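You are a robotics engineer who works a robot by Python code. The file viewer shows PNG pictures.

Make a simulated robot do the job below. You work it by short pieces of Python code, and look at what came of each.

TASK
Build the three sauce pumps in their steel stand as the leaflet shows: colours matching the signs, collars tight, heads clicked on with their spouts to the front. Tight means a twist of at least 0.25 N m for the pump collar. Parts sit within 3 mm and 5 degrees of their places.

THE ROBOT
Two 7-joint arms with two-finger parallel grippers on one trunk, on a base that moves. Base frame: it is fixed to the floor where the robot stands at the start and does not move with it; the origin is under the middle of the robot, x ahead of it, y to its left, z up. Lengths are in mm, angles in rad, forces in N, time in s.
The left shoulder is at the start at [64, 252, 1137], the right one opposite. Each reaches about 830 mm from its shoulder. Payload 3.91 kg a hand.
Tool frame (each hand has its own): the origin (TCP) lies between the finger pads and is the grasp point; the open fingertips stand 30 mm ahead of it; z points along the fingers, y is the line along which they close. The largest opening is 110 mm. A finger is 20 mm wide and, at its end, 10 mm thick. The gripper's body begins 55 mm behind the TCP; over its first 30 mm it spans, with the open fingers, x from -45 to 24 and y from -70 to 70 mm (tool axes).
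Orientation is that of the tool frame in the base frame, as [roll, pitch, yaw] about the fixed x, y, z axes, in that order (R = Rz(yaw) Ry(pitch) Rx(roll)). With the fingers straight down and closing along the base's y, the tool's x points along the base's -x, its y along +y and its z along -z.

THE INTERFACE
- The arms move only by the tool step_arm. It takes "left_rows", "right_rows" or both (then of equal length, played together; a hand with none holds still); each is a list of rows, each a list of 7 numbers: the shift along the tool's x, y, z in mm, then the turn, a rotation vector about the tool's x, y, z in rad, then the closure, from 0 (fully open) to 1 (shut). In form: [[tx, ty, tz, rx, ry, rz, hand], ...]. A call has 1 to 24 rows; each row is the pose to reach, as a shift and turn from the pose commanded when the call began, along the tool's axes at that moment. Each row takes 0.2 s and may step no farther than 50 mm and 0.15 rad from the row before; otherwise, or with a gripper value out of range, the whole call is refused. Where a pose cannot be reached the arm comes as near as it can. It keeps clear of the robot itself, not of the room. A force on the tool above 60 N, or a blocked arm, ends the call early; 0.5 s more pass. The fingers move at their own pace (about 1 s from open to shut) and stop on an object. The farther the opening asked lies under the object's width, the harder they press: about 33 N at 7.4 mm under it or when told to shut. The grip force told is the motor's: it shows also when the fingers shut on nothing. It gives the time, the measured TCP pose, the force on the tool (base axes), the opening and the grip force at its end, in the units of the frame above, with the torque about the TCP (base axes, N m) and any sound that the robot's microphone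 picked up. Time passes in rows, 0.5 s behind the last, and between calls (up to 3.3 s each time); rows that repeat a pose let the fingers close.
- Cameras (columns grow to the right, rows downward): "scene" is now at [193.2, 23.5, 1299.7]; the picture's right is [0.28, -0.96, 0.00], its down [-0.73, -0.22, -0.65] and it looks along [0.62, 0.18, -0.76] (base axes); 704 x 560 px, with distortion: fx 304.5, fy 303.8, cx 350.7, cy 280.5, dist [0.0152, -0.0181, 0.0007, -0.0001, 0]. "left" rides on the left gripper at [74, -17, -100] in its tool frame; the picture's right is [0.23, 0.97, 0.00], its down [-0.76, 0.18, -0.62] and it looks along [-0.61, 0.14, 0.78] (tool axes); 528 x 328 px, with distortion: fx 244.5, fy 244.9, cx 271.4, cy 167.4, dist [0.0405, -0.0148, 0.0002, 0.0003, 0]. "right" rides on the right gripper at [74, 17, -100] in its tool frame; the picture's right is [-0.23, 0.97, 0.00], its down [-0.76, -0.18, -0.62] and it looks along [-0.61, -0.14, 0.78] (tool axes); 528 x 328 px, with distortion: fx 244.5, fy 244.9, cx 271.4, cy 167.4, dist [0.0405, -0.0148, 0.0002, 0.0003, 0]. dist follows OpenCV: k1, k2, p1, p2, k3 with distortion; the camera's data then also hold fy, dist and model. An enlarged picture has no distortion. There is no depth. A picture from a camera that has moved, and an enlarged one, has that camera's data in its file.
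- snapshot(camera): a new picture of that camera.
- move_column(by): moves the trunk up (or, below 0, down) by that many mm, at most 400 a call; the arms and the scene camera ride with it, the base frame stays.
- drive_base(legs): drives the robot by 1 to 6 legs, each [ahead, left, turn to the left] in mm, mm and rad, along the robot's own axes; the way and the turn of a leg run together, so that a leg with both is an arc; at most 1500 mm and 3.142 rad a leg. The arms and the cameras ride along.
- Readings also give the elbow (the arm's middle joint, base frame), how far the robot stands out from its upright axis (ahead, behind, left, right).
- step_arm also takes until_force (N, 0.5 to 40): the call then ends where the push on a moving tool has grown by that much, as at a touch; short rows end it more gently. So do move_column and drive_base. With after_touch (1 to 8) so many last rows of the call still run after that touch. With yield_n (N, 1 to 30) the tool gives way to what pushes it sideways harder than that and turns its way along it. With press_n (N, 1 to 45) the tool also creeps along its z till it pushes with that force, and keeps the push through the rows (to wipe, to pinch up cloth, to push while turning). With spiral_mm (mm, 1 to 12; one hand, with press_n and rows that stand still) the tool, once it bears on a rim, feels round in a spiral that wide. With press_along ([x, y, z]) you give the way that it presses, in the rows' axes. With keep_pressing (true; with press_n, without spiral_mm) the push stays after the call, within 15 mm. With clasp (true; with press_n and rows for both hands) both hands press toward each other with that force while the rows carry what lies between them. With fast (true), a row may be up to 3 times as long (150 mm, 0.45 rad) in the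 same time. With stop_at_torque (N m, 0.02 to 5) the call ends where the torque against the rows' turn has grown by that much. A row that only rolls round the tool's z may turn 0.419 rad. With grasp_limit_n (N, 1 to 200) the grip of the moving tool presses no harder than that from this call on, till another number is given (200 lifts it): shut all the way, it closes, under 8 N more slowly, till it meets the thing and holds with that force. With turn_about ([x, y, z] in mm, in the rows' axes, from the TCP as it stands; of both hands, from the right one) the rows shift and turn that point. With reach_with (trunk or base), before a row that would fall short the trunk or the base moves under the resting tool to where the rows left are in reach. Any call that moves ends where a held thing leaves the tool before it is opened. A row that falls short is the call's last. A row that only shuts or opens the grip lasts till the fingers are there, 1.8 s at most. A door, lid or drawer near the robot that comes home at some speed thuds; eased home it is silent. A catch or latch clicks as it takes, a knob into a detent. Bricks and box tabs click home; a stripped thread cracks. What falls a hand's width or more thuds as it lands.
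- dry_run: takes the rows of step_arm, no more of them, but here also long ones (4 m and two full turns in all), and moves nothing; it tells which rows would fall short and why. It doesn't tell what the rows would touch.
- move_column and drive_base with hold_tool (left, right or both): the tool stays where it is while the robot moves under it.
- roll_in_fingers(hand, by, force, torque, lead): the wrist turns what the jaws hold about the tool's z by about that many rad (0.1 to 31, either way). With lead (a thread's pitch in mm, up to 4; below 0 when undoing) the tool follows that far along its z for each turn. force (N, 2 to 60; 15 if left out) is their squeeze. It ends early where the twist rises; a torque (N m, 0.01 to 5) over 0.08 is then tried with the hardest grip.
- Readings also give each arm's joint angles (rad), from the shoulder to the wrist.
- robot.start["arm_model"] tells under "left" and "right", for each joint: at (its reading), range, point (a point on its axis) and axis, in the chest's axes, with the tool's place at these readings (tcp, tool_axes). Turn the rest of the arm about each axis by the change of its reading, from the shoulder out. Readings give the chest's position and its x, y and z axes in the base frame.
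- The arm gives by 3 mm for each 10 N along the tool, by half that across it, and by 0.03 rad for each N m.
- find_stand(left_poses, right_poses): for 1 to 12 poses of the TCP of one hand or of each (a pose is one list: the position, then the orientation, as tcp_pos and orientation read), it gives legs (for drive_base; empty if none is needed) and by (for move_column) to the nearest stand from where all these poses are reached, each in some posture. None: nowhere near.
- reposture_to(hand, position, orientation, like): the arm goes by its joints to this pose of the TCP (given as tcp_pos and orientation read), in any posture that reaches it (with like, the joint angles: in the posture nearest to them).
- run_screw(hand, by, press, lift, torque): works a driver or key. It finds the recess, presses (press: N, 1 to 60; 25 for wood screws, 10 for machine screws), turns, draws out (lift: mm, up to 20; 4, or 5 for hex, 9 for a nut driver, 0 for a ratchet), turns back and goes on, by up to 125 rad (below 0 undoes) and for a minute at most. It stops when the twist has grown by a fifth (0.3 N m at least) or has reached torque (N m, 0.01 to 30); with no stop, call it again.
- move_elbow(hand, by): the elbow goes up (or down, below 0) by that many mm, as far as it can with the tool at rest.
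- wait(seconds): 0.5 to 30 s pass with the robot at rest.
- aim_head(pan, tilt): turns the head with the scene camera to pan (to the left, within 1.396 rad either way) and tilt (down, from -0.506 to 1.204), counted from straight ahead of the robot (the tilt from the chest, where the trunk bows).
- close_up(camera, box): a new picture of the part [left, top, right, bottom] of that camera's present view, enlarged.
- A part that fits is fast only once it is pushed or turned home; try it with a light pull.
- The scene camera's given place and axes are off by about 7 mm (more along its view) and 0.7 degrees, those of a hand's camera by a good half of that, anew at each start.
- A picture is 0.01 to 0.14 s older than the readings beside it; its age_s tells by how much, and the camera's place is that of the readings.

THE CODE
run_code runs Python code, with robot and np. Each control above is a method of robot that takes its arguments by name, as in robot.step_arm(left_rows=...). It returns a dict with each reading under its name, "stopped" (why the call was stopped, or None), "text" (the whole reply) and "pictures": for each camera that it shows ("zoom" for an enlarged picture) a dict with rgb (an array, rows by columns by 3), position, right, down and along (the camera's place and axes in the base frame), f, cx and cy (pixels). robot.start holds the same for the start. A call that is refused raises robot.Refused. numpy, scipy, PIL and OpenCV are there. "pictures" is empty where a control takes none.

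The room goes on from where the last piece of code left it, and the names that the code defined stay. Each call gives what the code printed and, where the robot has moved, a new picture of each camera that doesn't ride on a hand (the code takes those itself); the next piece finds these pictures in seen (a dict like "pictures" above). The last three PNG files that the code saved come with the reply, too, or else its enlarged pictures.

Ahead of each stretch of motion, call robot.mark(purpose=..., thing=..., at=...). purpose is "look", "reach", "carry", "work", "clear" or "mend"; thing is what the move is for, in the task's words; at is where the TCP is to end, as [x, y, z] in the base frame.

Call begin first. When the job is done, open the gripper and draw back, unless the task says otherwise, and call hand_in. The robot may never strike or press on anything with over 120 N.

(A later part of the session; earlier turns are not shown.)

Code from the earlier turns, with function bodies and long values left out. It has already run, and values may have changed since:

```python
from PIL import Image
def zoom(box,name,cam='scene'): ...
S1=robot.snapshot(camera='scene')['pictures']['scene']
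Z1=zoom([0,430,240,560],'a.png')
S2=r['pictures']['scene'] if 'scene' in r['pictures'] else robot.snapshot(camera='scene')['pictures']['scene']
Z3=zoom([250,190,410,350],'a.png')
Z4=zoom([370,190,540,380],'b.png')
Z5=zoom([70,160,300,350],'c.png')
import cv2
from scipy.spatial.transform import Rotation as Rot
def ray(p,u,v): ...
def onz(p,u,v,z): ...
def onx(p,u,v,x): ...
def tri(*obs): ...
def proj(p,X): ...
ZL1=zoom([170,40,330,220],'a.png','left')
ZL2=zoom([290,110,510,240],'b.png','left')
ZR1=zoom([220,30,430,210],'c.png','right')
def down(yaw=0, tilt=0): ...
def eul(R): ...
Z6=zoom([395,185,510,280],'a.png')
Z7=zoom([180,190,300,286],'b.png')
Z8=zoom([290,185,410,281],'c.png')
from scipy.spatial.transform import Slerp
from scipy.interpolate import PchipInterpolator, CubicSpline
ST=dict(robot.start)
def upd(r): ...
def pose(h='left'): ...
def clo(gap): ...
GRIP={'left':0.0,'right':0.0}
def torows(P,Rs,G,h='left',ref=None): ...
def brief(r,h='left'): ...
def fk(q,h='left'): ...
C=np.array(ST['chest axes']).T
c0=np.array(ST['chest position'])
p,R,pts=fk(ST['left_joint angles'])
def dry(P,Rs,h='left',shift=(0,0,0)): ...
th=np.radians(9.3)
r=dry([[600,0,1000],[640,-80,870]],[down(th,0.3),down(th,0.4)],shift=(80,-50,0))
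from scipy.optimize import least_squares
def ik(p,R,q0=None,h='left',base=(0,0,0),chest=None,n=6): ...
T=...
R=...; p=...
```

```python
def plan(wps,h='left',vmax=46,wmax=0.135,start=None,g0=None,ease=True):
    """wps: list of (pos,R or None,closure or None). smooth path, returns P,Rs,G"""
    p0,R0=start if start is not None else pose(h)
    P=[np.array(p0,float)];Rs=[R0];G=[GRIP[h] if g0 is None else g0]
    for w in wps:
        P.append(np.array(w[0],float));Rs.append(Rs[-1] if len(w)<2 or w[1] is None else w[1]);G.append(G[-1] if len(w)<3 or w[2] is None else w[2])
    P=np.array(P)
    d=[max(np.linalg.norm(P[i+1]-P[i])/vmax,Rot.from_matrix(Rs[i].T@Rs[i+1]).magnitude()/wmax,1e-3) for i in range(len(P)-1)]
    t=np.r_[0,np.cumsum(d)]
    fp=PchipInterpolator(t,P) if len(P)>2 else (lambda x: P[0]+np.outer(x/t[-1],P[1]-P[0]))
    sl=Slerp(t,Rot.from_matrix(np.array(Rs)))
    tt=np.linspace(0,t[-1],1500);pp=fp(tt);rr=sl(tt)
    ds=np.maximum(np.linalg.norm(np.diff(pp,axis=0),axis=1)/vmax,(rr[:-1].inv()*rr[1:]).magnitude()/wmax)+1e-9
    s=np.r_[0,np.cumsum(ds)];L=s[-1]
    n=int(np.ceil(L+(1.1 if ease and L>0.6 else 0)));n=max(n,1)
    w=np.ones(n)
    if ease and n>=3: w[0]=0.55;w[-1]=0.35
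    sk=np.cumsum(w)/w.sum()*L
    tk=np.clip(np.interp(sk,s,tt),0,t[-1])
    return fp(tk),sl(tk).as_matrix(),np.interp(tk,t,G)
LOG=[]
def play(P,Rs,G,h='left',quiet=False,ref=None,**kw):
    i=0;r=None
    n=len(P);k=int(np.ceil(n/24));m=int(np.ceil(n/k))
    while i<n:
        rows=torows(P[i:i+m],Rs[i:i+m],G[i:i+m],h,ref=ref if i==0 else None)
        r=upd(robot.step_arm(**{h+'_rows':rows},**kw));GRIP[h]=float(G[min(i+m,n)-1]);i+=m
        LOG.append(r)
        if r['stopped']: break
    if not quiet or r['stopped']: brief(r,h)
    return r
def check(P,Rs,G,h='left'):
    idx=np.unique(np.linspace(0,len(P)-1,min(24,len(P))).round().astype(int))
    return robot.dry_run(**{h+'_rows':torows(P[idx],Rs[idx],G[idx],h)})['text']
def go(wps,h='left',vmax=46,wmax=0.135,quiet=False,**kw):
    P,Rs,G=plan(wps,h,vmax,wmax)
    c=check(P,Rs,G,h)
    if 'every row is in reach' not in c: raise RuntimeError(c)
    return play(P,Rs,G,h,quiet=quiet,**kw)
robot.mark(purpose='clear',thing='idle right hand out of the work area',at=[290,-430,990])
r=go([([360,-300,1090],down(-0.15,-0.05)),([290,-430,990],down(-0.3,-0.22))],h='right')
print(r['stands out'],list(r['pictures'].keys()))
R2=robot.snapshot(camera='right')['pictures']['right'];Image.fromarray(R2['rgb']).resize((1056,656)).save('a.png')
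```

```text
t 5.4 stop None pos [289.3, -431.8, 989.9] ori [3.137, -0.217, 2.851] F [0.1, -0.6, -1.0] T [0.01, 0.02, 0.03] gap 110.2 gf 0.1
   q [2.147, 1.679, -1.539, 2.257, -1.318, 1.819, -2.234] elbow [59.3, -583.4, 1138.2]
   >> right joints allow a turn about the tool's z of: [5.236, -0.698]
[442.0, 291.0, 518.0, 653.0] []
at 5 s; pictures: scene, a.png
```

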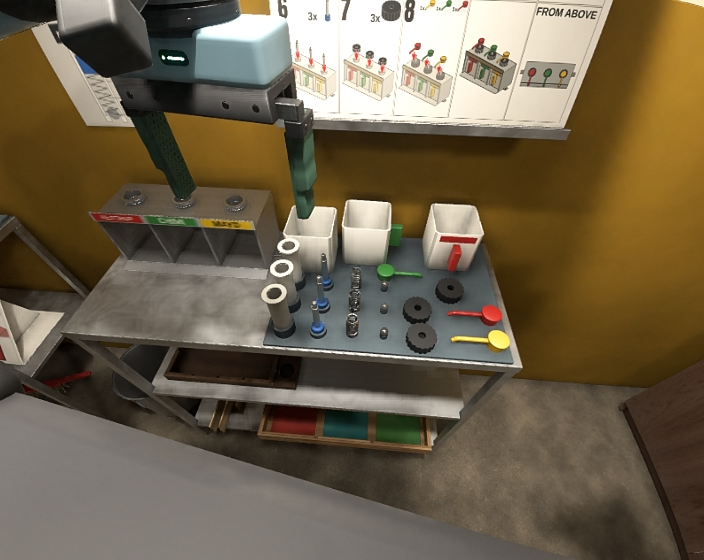

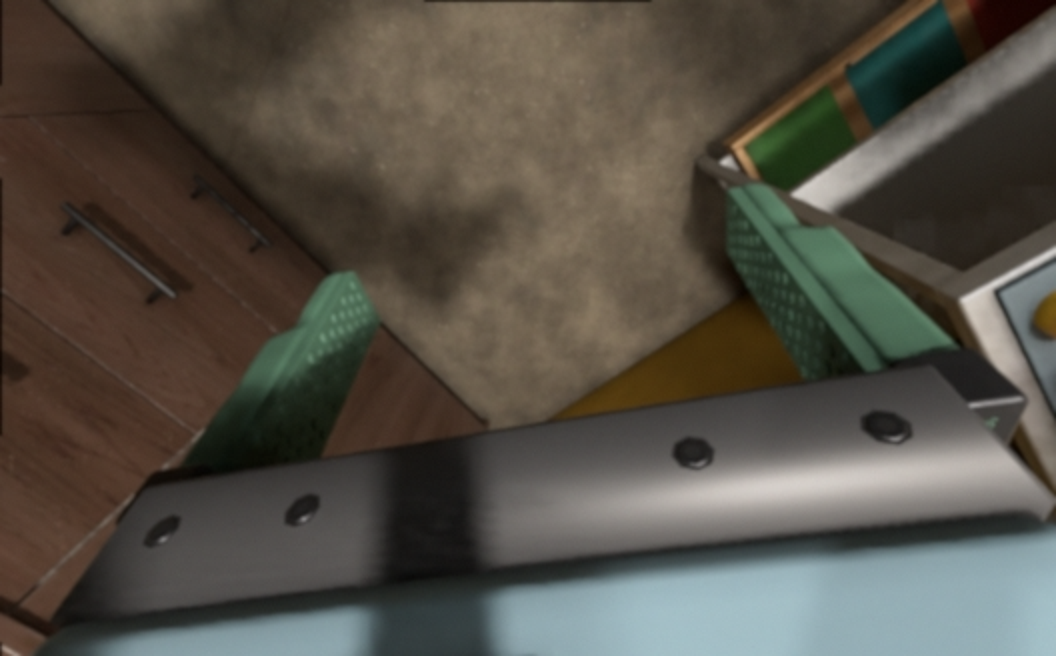

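```python
for z in (0,150,300):
    print(z,[onz(R2,u,1,z).round()[:2].tolist() for u in (150,200,250,300,350,400,440)])
print('cabinet',onz(R2,25,0,0),onz(R2,245,212,0))
print('wall',onz(R2,275,210,0),onz(R2,372,148,0), onz(S2,600,386,0),onz(S2,520,379,0))
print('tray corner',tri((R2,365,73),(S2,432,453)))
print('table corner',tri((R2,480,148),(Z4,551,524)))
```

```text
0 [[-126.0, -774.0], [-32.0, -608.0], [61.0, -444.0], [154.0, -282.0], [247.0, -124.0], [338.0, 31.0], [410.0, 152.0]]
150 [[-75.0, -723.0], [6.0, -580.0], [86.0, -438.0], [167.0, -298.0], [247.0, -162.0], [326.0, -28.0], [388.0, 77.0]]
300 [[-25.0, -672.0], [44.0, -552.0], [112.0, -432.0], [180.0, -314.0], [247.0, -199.0], [313.0, -87.0], [366.0, 2.0]]
cabinet [ -368.29428514 -1194.01887525     0.        ] [ 874.36720254 -983.71481854    0.        ]
wall [ 940.71534718 -828.94678632    0.        ] [ 840.8332533  -246.24046558    0.        ] [ 942.88989377 -899.50716924    0.        ] [ 891.00248796 -566.26938076    0.        ]
tray corner (array([ 474. , -191. ,  139.6]), [1.6, 1.6])
table corner (array([ 501.6, -225.7,  767.5]), [2.6, 2.6])
at 5 s; pictures: none, as the robot has not moved
```

```python
L0=robot.snapshot(camera='left')['pictures']['left']
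robot.mark(purpose='reach',thing='stand and parts',at=[482,125,1157])
r=upd(robot.drive_base(legs=[[85,-45,0]]));print(r['text'])
```

```text
time_s: 6.8
left_tcp_pos: [481.3, 126.6, 1157.3]
left_orientation: [-3.142, 0.0, -3.14]
left_force: [0.2, -0.1, -0.3]
left_ft_torque: [0.0, 0.0, -0.03]
left_finger_gap: 109.8
left_grasp_force: 0.0
left_joint angles: [2.417, 0.717, -1.344, 1.976, 2.04, -1.874, 1.367]
left_elbow: [396.6, 406.5, 1241.8]
right_tcp_pos: [374.6, -475.8, 988.8]
right_orientation: [3.138, -0.215, 2.849]
right_force: [-0.2, -0.3, -0.7]
right_ft_torque: [0.03, 0.01, 0.01]
right_finger_gap: 110.2
right_grasp_force: 0.1
right_joint angles: [2.147, 1.677, -1.539, 2.257, -1.318, 1.819, -2.234]
right_elbow: [142.9, -630.5, 1137.1]
trunk travel left (down, up): [-400.0, 114.0]
robot x, y, heading: [83.1, -44.1, -0.001]
stands out: [443.0, 290.0, 518.0, 653.0]
chest position: [129.7, -44.7, 1146.1]
chest axes: [[0.8925, 0.0002, -0.451], [0.0, 1.0, 0.0004], [0.451, -0.0003, 0.8925]]
head pan, tilt: [0.25, 0.871]
at 7 s; pictures: scene
```

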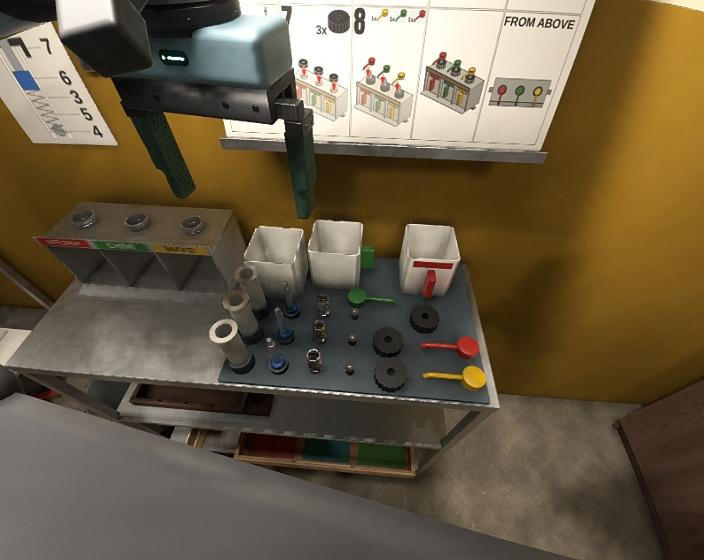

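```python
S3=robot.snapshot(camera='scene')['pictures']['scene']
zoom([0,10,150,150],'a.png')
L1=robot.snapshot(camera='left')['pictures']['left'];Image.fromarray(L1['rgb']).resize((1056,656),Image.LANCZOS).save('b.png')
Z9=zoom([195,205,395,395],'c.png')
```

```text
at 7 s; pictures: a.png, b.png, c.png
```

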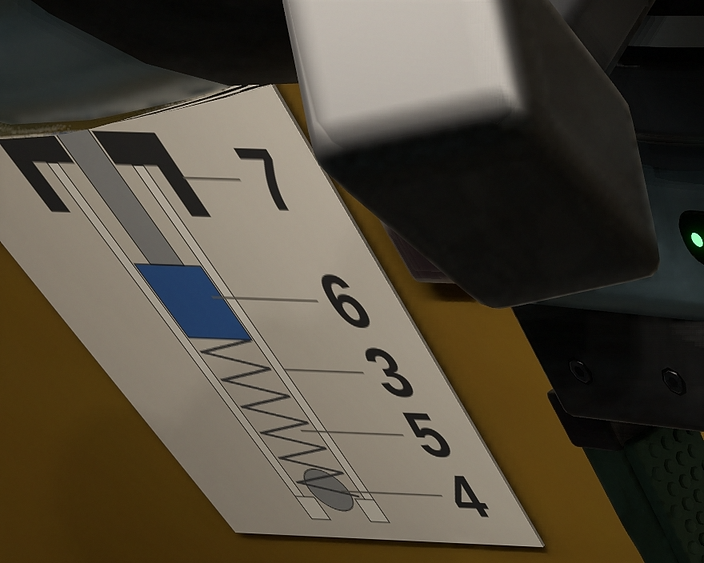

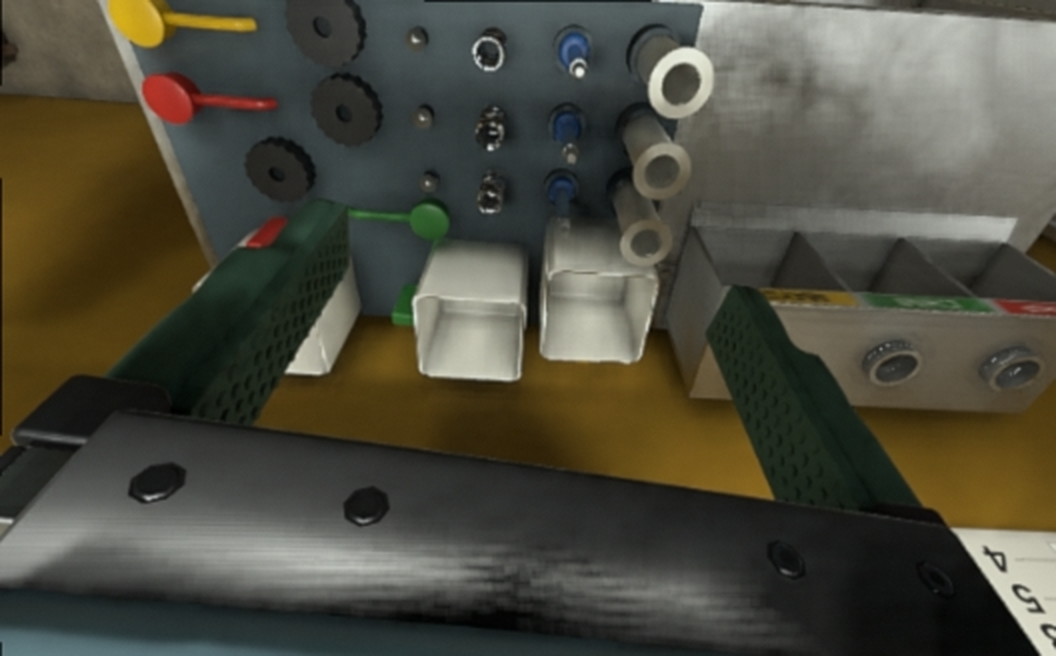

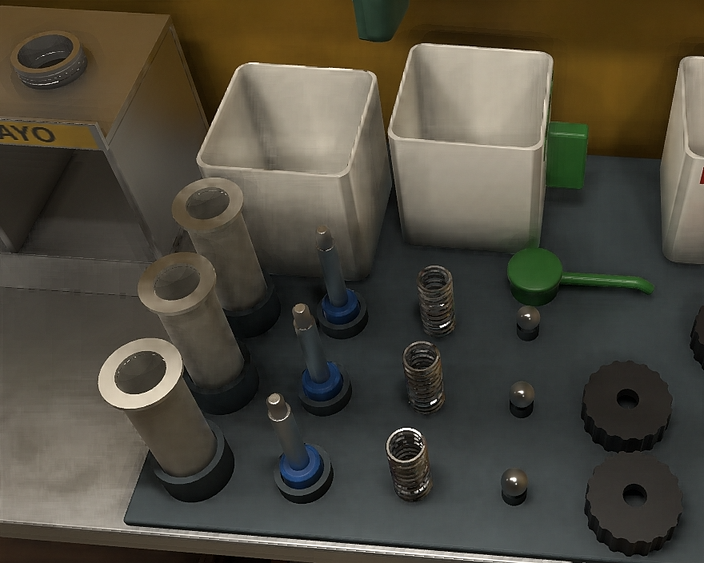

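```python
def h2(u,v): return ((u+.5)/2-.5,(v+.5)/2-.5)
# views: key -> camera name ; observations: (view, picture, landmark, u, v, sigma_px)
VC={'S1':'scene','S2':'scene','S3':'scene','L0':'left','L1':'left','R0':'right'}
OB=[]
def add(view,p,d,s=1.5,f=None):
    for k,uv in d.items():
        if f: uv=f(*uv)
        OB.append((view,p,k,uv[0],uv[1],s))
add('S2',Z3,dict(cyl0=(155,364),cyl1=(182,274),cyl2=(205,196),pis0=(295,396),pis1=(313,307),pis2=(328,228),ball0=(541,497),ball1=(542,410),ball2=(542,333),matFL=(117,543)))
add('S2',Z4,dict(col0=(255,430),col1=(242,348),col2=(339,289),hY=(480,441),hR=(460,366),hG=(147,240)))
add('S2',Z5,dict(nR=(203,103),nY=(502,122),rampL=(172,327),rampR=(592,354),floorL=(187,299),floorR=(598,325),backL=(180,70),backR=(606,92)))
add('L0',ZL1,dict(cyl0=(336,101),cyl1=(330,162),cyl2=(323,213),pis0=(259,88),pis1=(258,146),pis2=(259,195),ball0=(137,49),ball1=(145,104),ball2=(154,153),col0=(58,43),col1=(79,104),hG=(154,183),matFL=(367,20)),1.0)
add('L0',ZL2,dict(nR=(392,254),nY=(131,243),rampL=(411,77),rampR=(55,58),floorL=(402,103),floorR=(52,85),backL=(413,293),backR=(48,279)))
add('R0',ZR1,dict(ball0=(329,44),ball1=(338,98),col0=(258,72),col1=(278,126),col2=(230,191),hY=(130,127),hR=(152,171)))
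add('L1',L1,dict(cyl0=(681,82),cyl1=(662,169),cyl2=(646,242),pis0=(578,70),pis1=(570,155),ball0=(416,38),ball1=(423,116),ball2=(429,182),col0=(322,26),col1=(343,114),col2=(276,173),hR=(166,99),hG=(429,219),nY=(893,366),nG=(1015,371),matFL=(701,3),rampL=(1017,218),rampR=(694,206),backR=(690,397),backL=(1022,412)),0.8,h2)
add('S2',Z5,dict(nG=(351,118)),3)
add('S3',Z9,dict(cyl0=(141,372),cyl1=(177,281),cyl2=(208,203),pis0=(276,400),pis1=(301,310),pis2=(323,231),ball0=(514,481),ball1=(522,393),ball2=(528,318),col0=(635,494),col1=(627,398),hG=(535,269),nY=(47,50),matFL=(125,523),backR=(168,15)))
add('S1',Z1,dict(nY=(556,282),nR=(229,292)),2)
def camR(p): return np.stack([p['right'],p['down'],p['along']],1).astype(float)
def orth(R):
    u,_,vt=np.linalg.svd(R);return u@vt
def nray(p,u,v):
    if 'dist' in p:
        K=np.array([[p['f'],0,p['cx']],[0,p.get('fy',p['f']),p['cy']],[0,0,1]])
        xy=cv2.undistortPoints(np.stack([np.atleast_1d(u),np.atleast_1d(v)],1).astype(float)[:,None],K,np.array(p['dist'],float))[:,0]
    else: xy=np.stack([(np.atleast_1d(u)-p['cx'])/p['f'],(np.atleast_1d(v)-p['cy'])/p['f']],1)
    return np.c_[xy,np.ones(len(xy))]
def ba0():
    names=sorted({o[2] for o in OB});views=sorted({o[0] for o in OB});cams=['scene','left','right']
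    X0=np.array([tri(*[(o[1],o[3],o[4]) for o in OB if o[2]==n])[0] for n in names])
    pre=[(views.index(o[0]),cams.index(VC[o[0]]),names.index(o[2]),orth(camR(o[1])),np.array(o[1]['position'],float),nray(o[1],o[3],o[4])[0],o[1]['f']/o[5]) for o in OB]
    sc=np.array([[4,4,6,.008,.008,.008],[2.5,2.5,3.5,.005,.005,.005],[2.5,2.5,3.5,.005,.005,.005]]);sv=np.array([.6,.6,.6,.002,.002,.002])
    def un(x): return x[:18].reshape(3,6)*sc,x[18:18+6*len(views)].reshape(-1,6)*sv,x[18+6*len(views):].reshape(-1,3)
    def f(x):
        c,v,X=un(x);res=[]
        Rv={(i,j):Rot.from_rotvec(c[j,3:]+v[i,3:]).as_matrix() for i,j in {(a[0],a[1]) for a in pre}}
        for i,j,k,R,o,n,w in pre:
            q=Rv[i,j].T@(R.T@(X[k]-o)-c[j,:3]-v[i,:3]);res+=list((q[:2]/q[2]-n[:2])*w)
        for g in ('cyl','pis','ball','col','h','n','ramp','floor','back'):
            z=[X[i,2] for i,n in enumerate(names) if n.startswith(g)];res+=list((np.array(z)-np.mean(z))/0.3)
        return np.r_[res,x[:18+6*len(views)]]
    o=least_squares(f,np.r_[np.zeros(18+6*len(views)),X0.ravel()],loss='soft_l1')
    c,v,X=un(o.x);print('cost',o.cost,len(o.fun));print(c.round(4))
    return dict(zip(cams,c)),dict(zip(views,v)),dict(zip(names,X))
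CAM,VW,LM=ba0()
for k,v in LM.items(): print(k,v.round(1))
```

```text
cost 147.52399914673018 258
[[ 9.9730e-01  2.5091e+00 -2.0375e+00  6.0000e-04  1.0400e-02 -3.4000e-03]
 [-4.7310e-01 -1.5294e+00  2.5882e+00  1.6000e-03 -2.8000e-03 -6.0000e-04]
 [ 1.8810e+00  1.2009e+00 -2.3490e-01 -2.1000e-03  3.3000e-03  1.9000e-03]]
backL [656.6 646.  915.8]
backR [712.2 325.5 915.8]
ball0 [489.8  24.6 808.1]
ball1 [545.4  33.6 808.1]
ball2 [601.1  43.5 808. ]
col0 [497.  -44.2 814.3]
col1 [556.1 -30.  814.3]
col2 [622.8 -90.  814.3]
cyl0 [458.  210.  903.8]
cyl1 [513.7 219.7 903.8]
cyl2 [569.6 228.9 903.9]
floorL [542.5 631.  785.6]
floorR [598.3 307.5 785.6]
hG [636.7  46.8 812.8]
hR [ 578.8 -170.   812.8]
hY [ 523.7 -179.   812.8]
matFL [417.9 236.  791.1]
nG [602.8 571.3 930.7]
nR [604.2 575.6 930.7]
nY [641.9 368.3 930.7]
pis0 [469.2 146.6 884.9]
pis1 [524.1 155.5 884.9]
pis2 [580.1 165.3 884.9]
rampL [518.6 628.4 778.4]
rampR [575.5 303.7 778.4]
at 7 s; pictures: none, as the robot has not moved
```

```python
OB=[(o[0],o[1],{'nY':'nG','nG':'nR'}.get(o[2],o[2]) if o[0]=='L1' else o[2],*o[3:]) for o in OB]
CAM,VW,LM=ba0()
for k,v in LM.items(): print(k,v.round(1))
import time
t=time.time();Za=zoom([385,205,505,300],'a.png');print(time.time()-t)
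Zb=zoom([25,190,255,330],'b.png');Zc=zoom([235,205,385,305],'c.png')
```

```text
cost 24.222942910878942 258
[[ 9.7270e-01  2.2820e+00 -2.1739e+00 -3.0000e-04  1.0400e-02 -3.4000e-03]
 [-4.0330e-01 -1.4603e+00  2.3933e+00  1.6000e-03 -2.2000e-03 -6.0000e-04]
 [ 1.7096e+00  1.1743e+00 -1.8150e-01 -2.1000e-03  3.1000e-03  1.7000e-03]]
backL [657.6 648.2 914.6]
backR [713.3 326.4 914.6]
ball0 [490.1  24.6 806.7]
ball1 [545.8  33.6 806.7]
ball2 [601.7  43.6 806.7]
col0 [497.3 -44.4 813. ]
col1 [556.6 -30.1 813. ]
col2 [623.5 -90.3 813. ]
cyl0 [458.2 210.5 902.9]
cyl1 [514.1 220.2 902.9]
cyl2 [570.  229.4 902.9]
floorL [543.  632.9 784. ]
floorR [599.  308.4 784. ]
hG [637.5  46.9 811.4]
hR [ 579.5 -170.5  811.4]
hY [ 524.2 -179.6  811.4]
matFL [417.9 236.5 790. ]
nG [623.1 472.3 929.2]
nR [605.  577.5 929.2]
nY [642.4 369.  929.2]
pis0 [469.4 146.9 883.9]
pis1 [524.4 155.8 884. ]
pis2 [580.5 165.6 884. ]
rampL [518.6 629.5 777.7]
rampR [575.5 304.2 777.7]
1.4957330226898193
at 7 s; pictures: a.png, b.png, c.png
```

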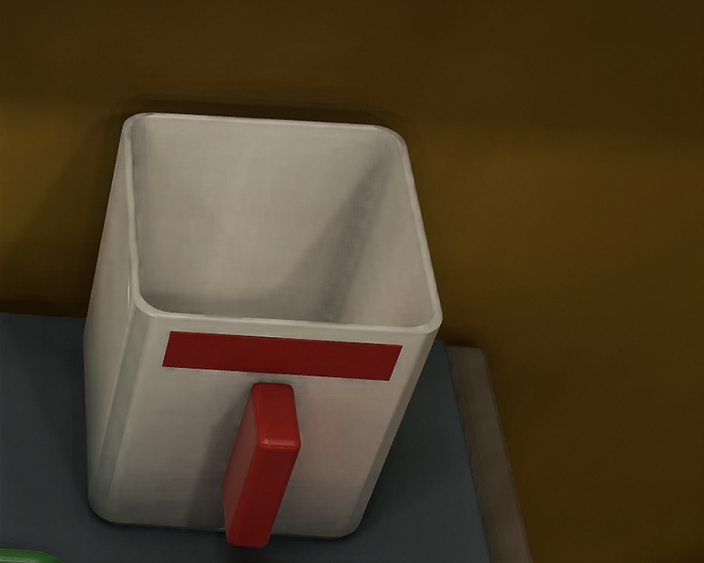

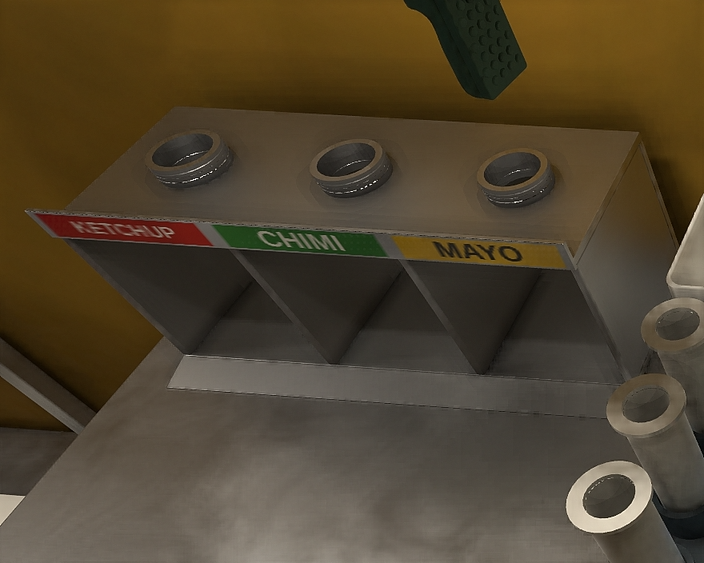

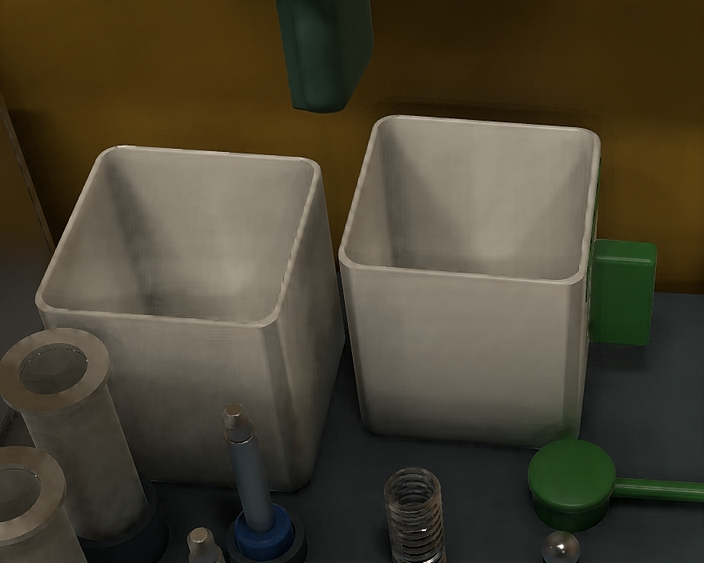

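```python
def cp(p,view=None,cam=None):
    cam=cam or VC[view];c=CAM[cam]+(VW[view] if view in VW else 0)
    R=orth(camR(p));q=dict(p);q['position']=np.array(p['position'])+R@c[:3];R=R@Rot.from_rotvec(c[3:]).as_matrix()
    q['right'],q['down'],q['along']=R[:,0],R[:,1],R[:,2];return q
th=np.radians(9.95);U=np.array([np.cos(th),np.sin(th),0]);V=np.array([-np.sin(th),np.cos(th),0]);ZZ=np.array([0,0,1.])
def uv(X): X=np.array(X);return np.array([X@U,X@V,X[2]]).round(1)
def W(u,v,z): return u*U+v*V+z*ZZ
a,b=cp(Z6,'S2'),cp(Za,'S3')
for n,p,q in [('bandTL',(284,301),(170,331)),('bandTR',(501,313),(402,346)),('bandBR',(488,348),(390,380)),('bandBL',(274,335),(162,366)),('hTF',(385,405),(279,444)),('hBF',(346,509),(246,546)),('hTW',(376,353),(273,384)),('FL',(251,282),(134,313)),('FR',(543,300),(446,333)),('BR',(490,122),(403,128)),('BL',(227,108),(124,112))]:
    X,e=tri((a,*p),(b,*q));print('R',n,uv(X),e)
a,b=cp(Z8,'S2'),cp(Zc,'S3')
for n,p,q in [('gFL',(302,250),(336,263)),('gFR',(590,270),(585,285)),('gBR',(597,101),(603,129)),('gBL',(331,83),(376,112)),('yFR',(242,314),(276,328)),('yBR',(276,135),(324,159)),('yBL',(15,119),(104,143)),('ghT',(660,250),(657,261)),('ghB',(643,355),(648,345))]:
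    X,e=tri((a,*p),(b,*q));print(n,uv(X),e)
a,b=cp(Z5,'S2'),cp(Zb,'S3')
for n,p,q in [('signTL',(67,156),(26,210)),('signTR',(556,183),(566,243)),('signBR',(561,210),(573,270)),('signBL',(84,181),(53,237)),('div1',(322,305),(334,363)),('div2',(458,314),(484,374)),('wallL',(187,298),(187,355))]:
    X,e=tri((a,*p),(b,*q));print(n,uv(X),e)
for k in LM: print(k,uv(LM[k]))
a,b=cp(S2,'S2'),cp(S3,'S3')
print('ledge R',uv(tri((a,570,130),(b,547,153))[0]),uv(tri((a,566,139),(b,542,164))[0]))
print('sheet corner',uv(tri((a,86,125),(b,34,143))[0]))
```

```text
R bandTL [ 659.9 -164.7  897.3] [0.1, 0.1]
R bandTR [ 655.8 -234.5  900.8] [0.1, 0.1]
R bandBR [ 655.1 -234.7  885.9] [0.0, 0.0]
R bandBL [ 656.8 -164.1  884.6] [0.2, 0.2]
R hTF [ 634.2 -200.   876.7] [0.2, 0.2]
R hBF [ 630.6 -199.2  828.8] [0.2, 0.2]
R hTW [ 658.1 -200.2  878. ] [0.2, 0.2]
R FL [ 660.  -152.3  904.5] [0.3, 0.3]
R FR [ 656.7 -246.4  906.6] [0.1, 0.1]
R BR [ 749.7 -246.   909.2] [0.2, 0.2]
R BL [ 755.  -153.4  905.6] [0.3, 0.3]
gFL [670.1  34.3 896.1] [0.6, 0.6]
gFR [663.1 -65.3 899.6] [0.1, 0.1]
gBR [750.9 -68.3 906. ] [0.1, 0.1]
gBL [758.6  31.  902.4] [0.1, 0.1]
yFR [627.8  49.9 902.7] [0.0, 0.0]
yBR [728.3  48.9 900.1] [0.1, 0.1]
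yBL [741.2 149.2 891.3] [0.0, 0.0]
ghT [702.7 -94.  876.7] [0.5, 0.5]
ghB [696.4 -93.6 830.8] [0.3, 0.3]
signTL [639.  527.8 926. ] [0.4, 0.4]
signTR [637.1 198.1 926.9] [0.2, 0.2]
signBR [631.8 197.7 909.4] [0.3, 0.3]
signBL [641.9 533.5 901.6] [0.3, 0.3]
div1 [641.2 415.8 789.5] [0.2, 0.2]
div2 [643.1 309.8 785.8] [0.8, 0.8]
wallL [640.4 523.5 789. ] [0.2, 0.2]
backL [759.7 524.8 914.6]
backR [759.  198.3 914.6]
ball0 [487.  -60.4 806.7]
ball1 [543.4 -61.2 806.7]
ball2 [600.1 -61.1 806.7]
col0 [ 482.2 -129.7  813. ]
col1 [ 543.  -125.8  813. ]
col2 [ 598.5 -196.6  813. ]
cyl0 [487.7 128.2 902.9]
cyl1 [544.4 128.  902.9]
cyl2 [601.1 127.5 902.9]
floorL [644.2 529.5 784. ]
floorR [643.3 200.2 784. ]
hG [636.  -63.9 811.4]
hR [ 541.3 -268.1  811.4]
hY [ 485.3 -267.5  811.4]
matFL [452.5 160.7 790. ]
nG [695.3 357.5 929.2]
nR [695.7 464.3 929.2]
nY [696.5 252.4 929.2]
pis0 [487.7  63.6 883.9]
pis1 [543.4  62.9 884. ]
pis2 [600.4  62.8 884. ]
rampL [619.5 530.4 777.7]
rampR [619.4 200.2 777.7]
ledge R [ 658.2 -297.6 1109.3] [ 637.2 -286.2 1105.5]
sheet corner [ 790.6  564.2 1026.2]
at 7 s; pictures: none, as the robot has not moved
```

```python
s1,s2,s3=cp(S1,'S1'),cp(S2,'S2'),cp(S3,'S3')
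def cen(p,u,v,col,rad=7):
    im=p['rgb'].astype(float);y,x=np.mgrid[v-rad:v+rad+1,u-rad:u+rad+1];c=im[y,x]
    m={'r':c[...,0]-1.6*c[...,1],'g':c[...,1]-1.15*c[...,0]}[col].clip(0);return (x*m).sum()/m.sum(),(y*m).sum()/m.sum()
for col,pts in [('r',[(461,353),(533,72),(502,89)]),('g',[(475,353),(548,74),(520,91)])]:
    ob=[(s,*cen(s,*q,col)) for s,q in zip((s1,s2,s3),pts)];X,e=tri(*ob);print(uv(X),e)
X,e=tri((s1,358,318),(s2,409,11),(s3,360,24));print(uv(X),e)
def onu(p,a,b,u):
    o,d=ray(p,a,b);return o+d*(u-o@U)/(d@U)
for u in (740,760,790): print(u,uv(onu(s3,220,139,u)),uv(onu(s3,224,151,u)),uv(onu(s3,542,164,u)),uv(onu(s1,380,404,u)),uv(onu(s2,420,132,u)),uv(onu(s3,380,157,u)))
zoom([195,100,295,180],'a.png');zoom([480,110,580,190],'b.png')
```

```text
[ 690.3 -226.8 1169.4] [1.0, 0.5, 1.0]
[ 691.  -248.1 1169.2] [1.0, 0.5, 1.1]
[ 711.7  -53.3 1224.6] [0.9, 0.9, 1.8]
740 [ 740.   168.6 1069.1] [ 740.   168.4 1049.2] [ 740.  -345.6 1051.4] [ 740.   -98.1 1050.6] [ 740.   -99.2 1061.5] [ 740.   -89.3 1051. ]
760 [ 760.   178.8 1059.3] [ 760.   178.6 1038.6] [ 760.  -357.2 1040.8] [ 760.  -101.  1038.7] [ 760.  -102.2 1052.8] [ 760.   -90.  1040.5]
790 [ 790.   194.2 1044.7] [ 790.   193.9 1022.7] [ 790.  -374.4 1025.1] [ 790.  -105.2 1020.8] [ 790.  -106.8 1039.7] [ 790.   -91.  1024.7]
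at 7 s; pictures: a.png, b.png
```

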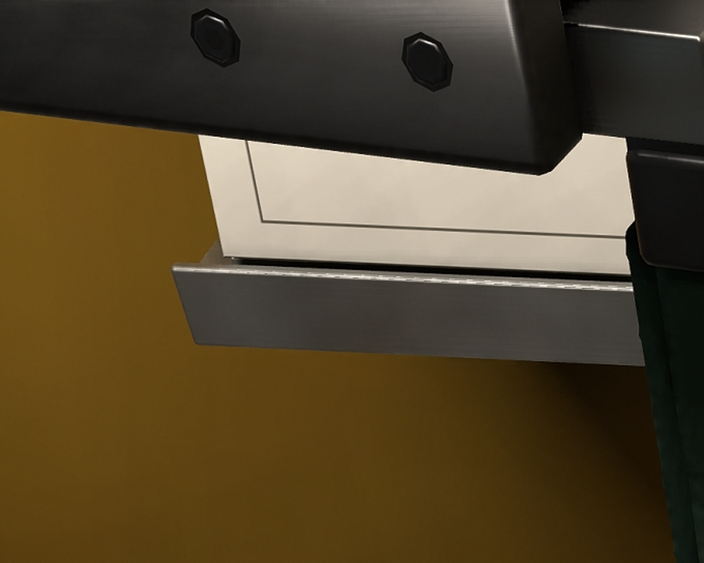

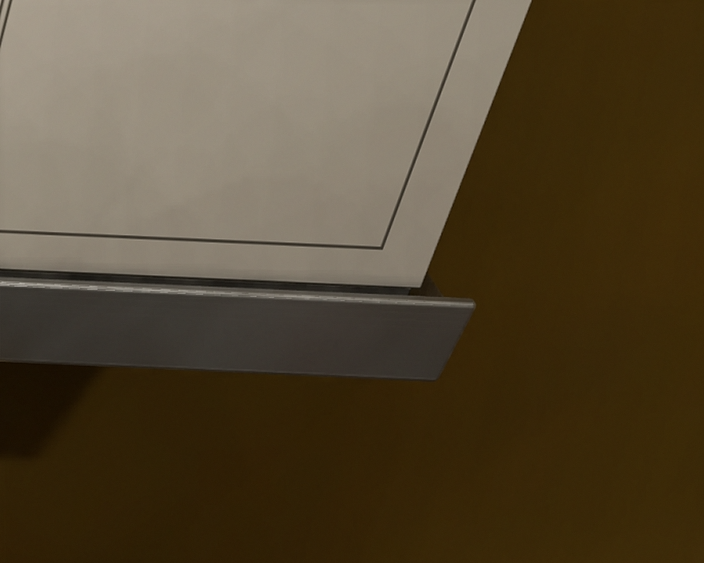

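```python
S2b=None
def warp(p,u0,vr=(230,-400),zr=(1400,1000),s=1.5):
    vv=np.arange(vr[0],vr[1],-1/s);zz=np.arange(zr[0],zr[1],-1/s)
    g=np.stack(np.meshgrid(vv,zz),-1);X=u0*U+g[...,:1]*V+g[...,1:]*ZZ
    q=proj(p,X.reshape(-1,3)).reshape(*g.shape).astype(np.float32)
    return cv2.remap(p['rgb'],q[...,0],q[...,1],cv2.INTER_CUBIC),q
ims=[warp(s,740) for s in (s1,s2,s3)]
Image.fromarray(np.vstack([i[0][200:] for i in ims])).save('a.png')
gs=[cv2.cvtColor(i[0],cv2.COLOR_RGB2GRAY) for i in ims]
for (y,x) in [(290,380),(330,420),(330,580),(380,450),(380,600),(380,760),(290,760),(420,330),(430,450),(430,620)]:
    ob=[(s1,*ims[0][1][y,x])];sc=[]
    for k,s in ((1,s2),(2,s3)):
        t=gs[0][y-30:y+30,x-40:x+40];w=gs[k][y-80:y+80,x-100:x+100];m=cv2.matchTemplate(w,t,cv2.TM_CCOEFF_NORMED);_,mx,_,loc=cv2.minMaxLoc(m)
        sc.append(round(mx,2));ob.append((s,*ims[k][1][y-50+loc[1],x-60+loc[0]]))
    X,e=tri(*ob);print(uv(X),e,sc,uv(tri(ob[0],ob[1])[0]),uv(tri(ob[0],ob[2])[0]),uv(tri(ob[1],ob[2])[0]))
```

```text
[ 702.4  -22.4 1217.3] [1.1, 0.3, 1.0] [0.98, 0.98] [ 707.6  -22.8 1216.5] [ 701.3  -22.6 1217.5] [ 698.4  -22.2 1217.7]
[ 694.6  -46.8 1195.3] [1.1, 0.3, 1.0] [0.96, 0.96] [ 699.4  -47.4 1194.4] [ 693.5  -46.9 1195.6] [ 690.5  -46.3 1195.9]
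[ 695.4 -144.6 1195.1] [1.0, 0.2, 1.0] [0.98, 0.98] [ 699.2 -145.9 1194.4] [ 696.4 -144.9 1194.7] [ 686.3 -142.3 1196.9]
[ 689.   -64.5 1167. ] [1.3, 0.2, 1.1] [0.94, 0.93] [ 695.8  -65.5 1165.1] [ 687.2  -64.6 1167.7] [ 683.3  -63.8 1168.2]
[ 688.7 -154.7 1167.3] [1.2, 0.5, 1.2] [0.95, 0.95] [ 692.  -155.9 1166.7] [ 690.1 -155.3 1166.6] [ 680.4 -152.3 1169.4]
[ 686.2 -250.  1168.5] [1.0, 0.4, 1.1] [0.89, 0.94] [ 687.7 -251.1 1168.5] [ 691.8 -252.6 1166.3] [ 670.  -242.4 1173. ]
[ 707.1 -260.  1216.3] [0.9, 0.4, 0.9] [0.92, 0.89] [ 707.3 -260.4 1216.6] [ 710.3 -261.6 1215.3] [ 693.  -253.2 1218.6]
[ 779.8    5.5 1103.8] [7.2, 12.3, 15.8] [0.92, 0.53] [ 692.1    7.4 1142.3] [ 991.4   22.6 1006.6] [ 784.9    2.4 1103.1]
[ 684.9  -64.3 1139. ] [1.1, 0.5, 1.0] [0.94, 0.92] [ 688.6  -64.9 1138. ] [ 684.5  -64.6 1139. ] [ 681.1  -63.8 1140. ]
[ 687.4 -166.6 1138. ] [1.0, 0.7, 1.0] [0.97, 0.96] [ 688.9 -167.1 1137.9] [ 689.9 -167.5 1136.7] [ 682.  -164.7 1139.7]
at 7 s; pictures: a.png
```

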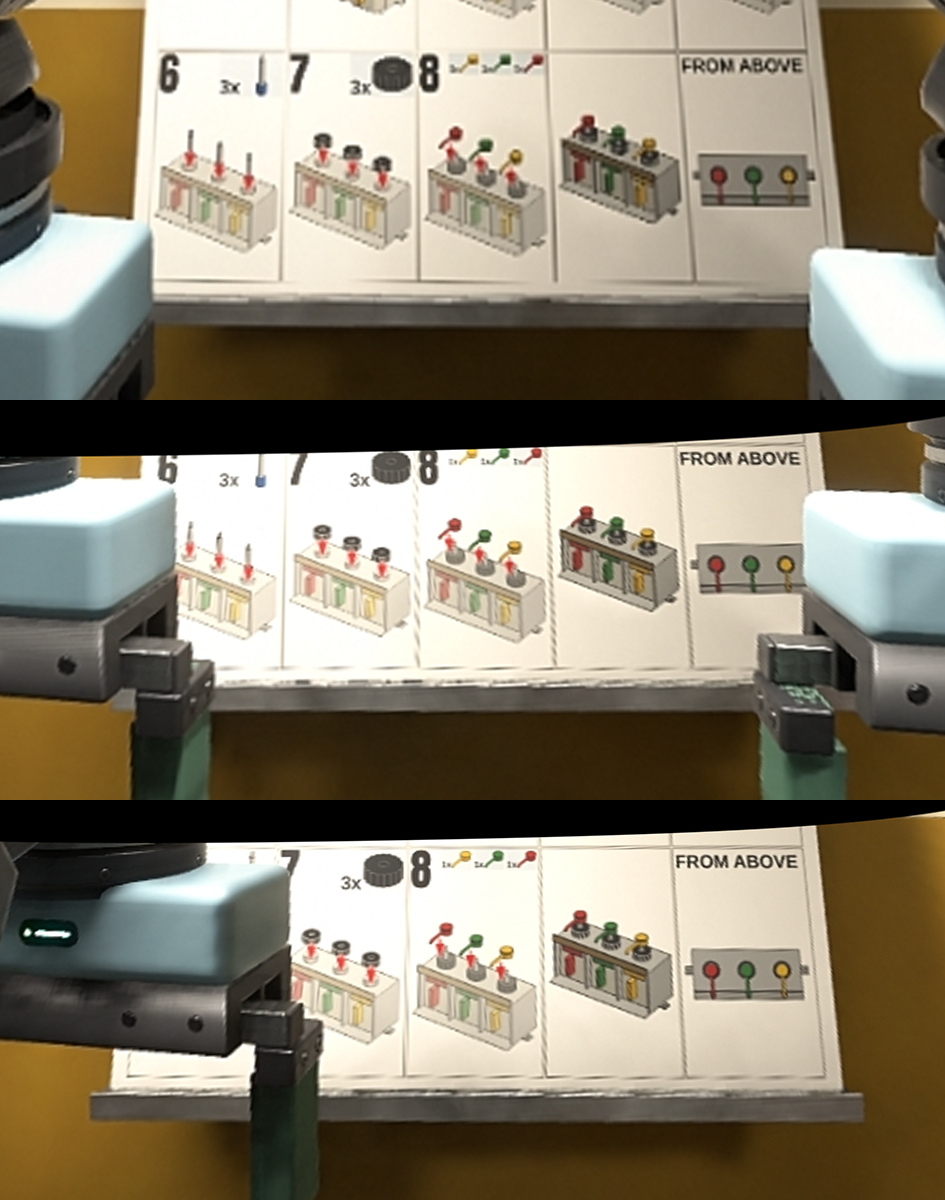

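```python
def D(psi=0,tilt=0): return down(th+np.radians(psi),np.radians(tilt))
def tuv(h='left'): return uv(pose(h)[0])
robot.mark(purpose='reach',thing='ketchup jar',at=W(505,-70,1105).round().tolist())
r=go([(W(505,-70,1105),D(0,35))])
print(tuv())
L2=robot.snapshot(camera='left')['pictures']['left'];Image.fromarray(L2['rgb']).resize((1056,656),Image.LANCZOS).save('a.png')
VC['L2']='left'
```

```text
t 8.4 stop None pos [507.5, 17.6, 1106.5] ori [-3.14, 0.614, -2.967] F [0.6, -0.1, -0.6] T [0.0, 0.0, -0.02] gap 109.8 gf 0.0
   q [2.505, 0.386, -1.583, 2.175, 1.452, -1.686, 1.934] elbow [432.6, 306.7, 1281.3]
   >> left joints allow a turn about the tool's z of: [4.887, -1.047]
[ 502.9  -70.4 1106.5]
at 8 s; pictures: scene, a.png
```

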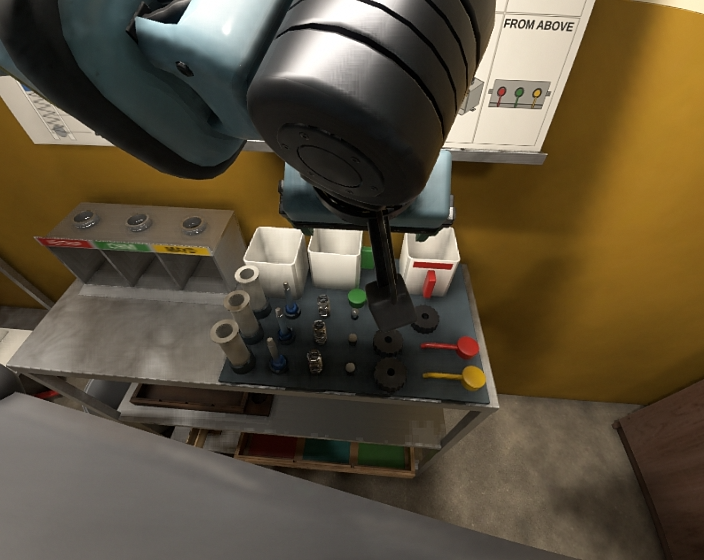

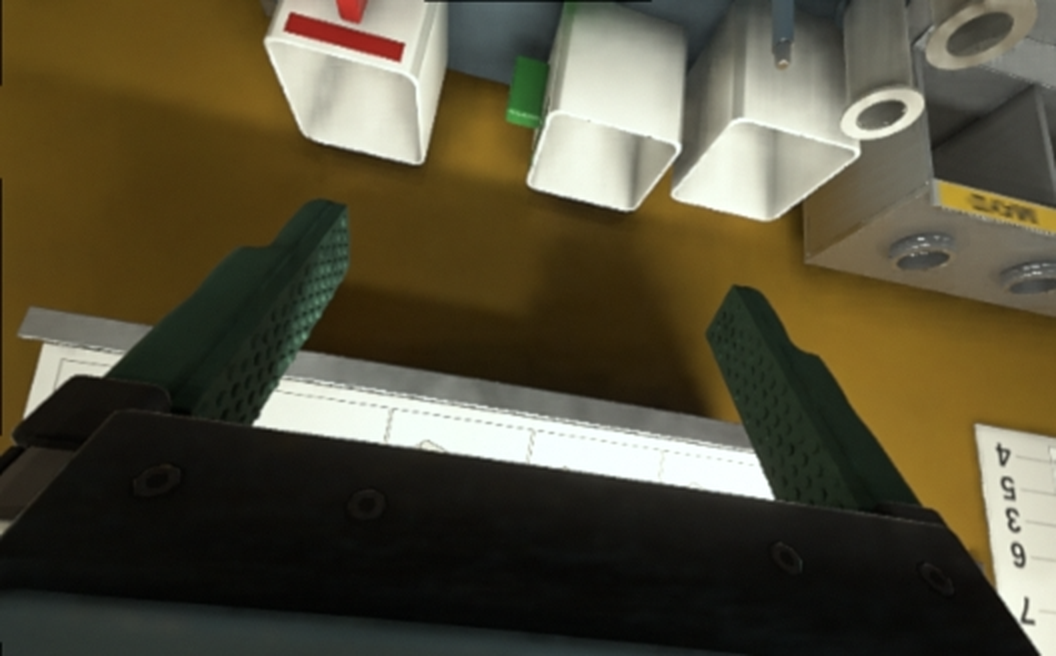

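```python
ZL3=zoom([395,0,528,82],'a.png','left');ZL4=zoom([395,85,528,167],'b.png','left');ZL5=zoom([125,0,257,82],'c.png','left')
```

```text
at 8 s; pictures: a.png, b.png, c.png
```

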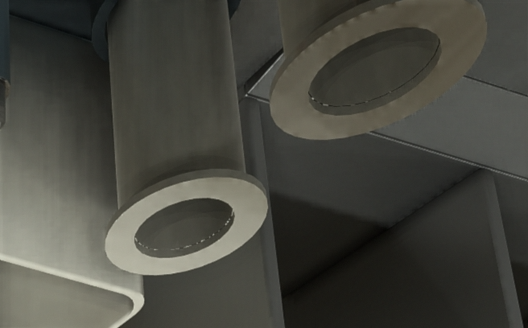

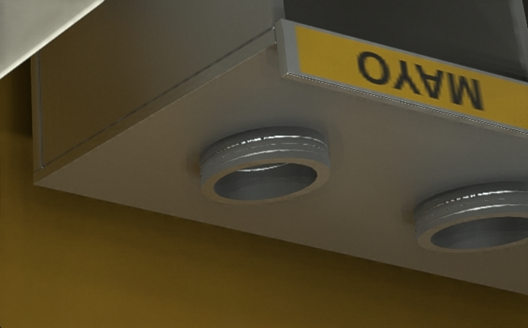

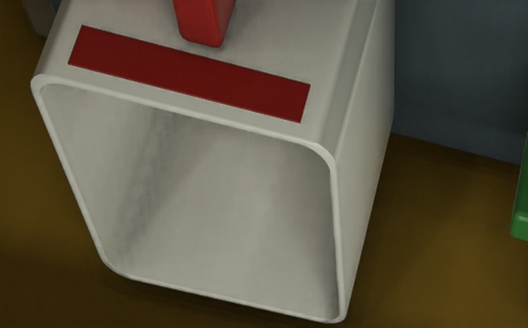

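```python
add('L2',ZL3,dict(cyl2=(186,227),cyl1=(376,71)),1.5)
add('L2',ZL4,dict(nY=(265,180),nG=(484,231),backR=(34,183),sTR=(284,77),sBR=(278,19)),1.5)
add('L2',ZL5,dict(rbTL=(301,123),rbTR=(68,64),rbBR=(81,25),rbBL=(310,85)),1.0)
add('S2',Z6,dict(rbTL=(284,301),rbTR=(501,313),rbBR=(488,348),rbBL=(274,335)),1.0)
add('S3',Za,dict(rbTL=(170,331),rbTR=(402,346),rbBR=(390,380),rbBL=(162,366)),1.0)
add('S3',Zb,dict(nR=(187,152),nG=(350,160),nY=(515,172),backL=(177,107),backR=(640,132),rampL=(168,388),sTR=(566,243),sBR=(573,270),cyl0=(609,496),cyl1=(646,405)),1.2)
add('S2',Z7,dict(nY=(320,61),backR=(530,3),sTR=(430,184),sBR=(441,236),rampR=(502,524),floorR=(515,465),cyl2=(635,325),cyl1=(595,457)),1.2)
add('L2',L2,dict(lT=(18,336),lB=(30,308)),1,h2)
add('S3',S3,dict(lT=(547,153),lB=(542,164)),0.7)
add('S2',S2,dict(),1)
CAM,VW,LM=ba0()
for k in LM: print(k,uv(LM[k]))
l2=cp(L2,'L2');s3=cp(S3,'S3')
for u in (640,650,660,670): print(u,'L2 top',uv(onu(l2,*h2(500,406),u)),'bot',uv(onu(l2,*h2(500,381),u)),uv(onu(l2,*h2(720,419),u)),'S3 top',uv(onu(s3,400,147.5,u)),'bot',uv(onu(s3,380,157,u)),'end',uv(onu(s3,220,139,u)))
```

```text
cost 37.532842499074256 346
[[ 6.0740e-01  2.5822e+00 -3.3834e+00 -1.6000e-03  1.1200e-02 -4.5000e-03]
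 [-3.4610e-01 -2.5480e+00  1.5693e+00  3.0000e-03 -3.2000e-03 -1.4000e-03]
 [ 1.3142e+00  6.7480e-01 -6.8510e-01 -1.0000e-03  2.6000e-03  1.2000e-03]]
backL [758.8 525.  912.8]
backR [758.7 198.2 912.8]
ball0 [485.1 -60.8 807.5]
ball1 [541.4 -61.5 807.5]
ball2 [598.  -61.4 807.5]
col0 [ 480.3 -130.   814. ]
col1 [ 541.  -126.1  814. ]
col2 [ 596.3 -196.6  814. ]
cyl0 [485.2 127.5 904.3]
cyl1 [541.4 127.1 904.3]
cyl2 [598.  126.7 904.4]
floorL [640.9 527.3 784.8]
floorR [640.4 199.6 784.8]
hG [633.5 -64.2 812.4]
hR [ 539.3 -268.1  812.4]
hY [ 483.5 -267.5  812.4]
lB [ 660.2 -300.3 1093.6]
lT [ 661.3 -300.3 1107.9]
matFL [450.4 160.  790.8]
nG [694.7 358.1 928.3]
nR [694.2 464.1 928.3]
nY [694.7 252.8 928.3]
pis0 [485.8  63.2 884.7]
pis1 [541.3  62.5 884.7]
pis2 [598.2  62.4 884.7]
rampL [616.6 529.3 777.8]
rampR [616.5 199.9 777.8]
rbBL [ 657.6 -165.   882.8]
rbBR [ 658.2 -236.9  882. ]
rbTL [ 660.9 -165.6  895.4]
rbTR [ 658.1 -236.3  897.9]
sBR [636.3 200.3 903.8]
sTR [634.1 197.4 928.1]
640 L2 top [ 640.   -68.5 1107.4] bot [ 640.   -70.6 1094.6] [ 640.    53.1 1094.6] S3 top [ 640.  -109.5 1117. ] bot [ 640.   -85.8 1103.5] end [ 640.   118.5 1117.4]
650 L2 top [ 650.   -67.8 1105.9] bot [ 650.   -70.  1092.6] [ 650.    58.7 1092.6] S3 top [ 650.  -110.5 1112.1] bot [ 650.   -86.1 1098.2] end [ 650.   123.6 1112.5]
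660 L2 top [ 660.   -67.  1104.5] bot [ 660.   -69.3 1090.6] [ 660.    64.3 1090.6] S3 top [ 660.  -111.4 1107.2] bot [ 660.   -86.5 1092.9] end [ 660.   128.7 1107.6]
670 L2 top [ 670.   -66.3 1103. ] bot [ 670.   -68.6 1088.7] [ 670.    69.9 1088.7] S3 top [ 670.  -112.4 1102.3] bot [ 670.   -86.8 1087.7] end [ 670.   133.9 1102.7]
at 8 s; pictures: none, as the robot has not moved
```

```python
robot.mark(purpose='reach',thing='ketchup jar',at=W(603,-201,923).round().tolist())
r=go([(W(560,-180,995),D(0,31),clo(60)),(W(603,-201,923),D(0,30),clo(45))])
print(tuv())
def shot(view,name='a.png',cam='left',s=2):
    p=robot.snapshot(camera=cam)['pictures'][cam];VC[view]=cam;PICS[view]=p
    Image.fromarray(p['rgb']).resize((p['rgb'].shape[1]*s,p['rgb'].shape[0]*s),Image.LANCZOS).save(name);return p
PICS={}
L3=shot('L3')
ZL6=zoom([180,20,380,144],'b.png','left')
```

```text
t 10.6 stop None pos [630.4, -94.6, 921.0] ori [-3.14, 0.522, -2.968] F [-0.3, -0.5, 1.0] T [0.01, -0.01, -0.01] gap 45.3 gf 0.0
   q [2.152, 0.014, -1.85, 1.527, 1.169, -1.377, 1.778] elbow [481.6, 183.6, 1167.4]
   >> left joints allow a turn about the tool's z of: [4.712, -2.094]
[ 604.6 -202.1  921. ]
at 11 s; pictures: scene, a.png, b.png
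```

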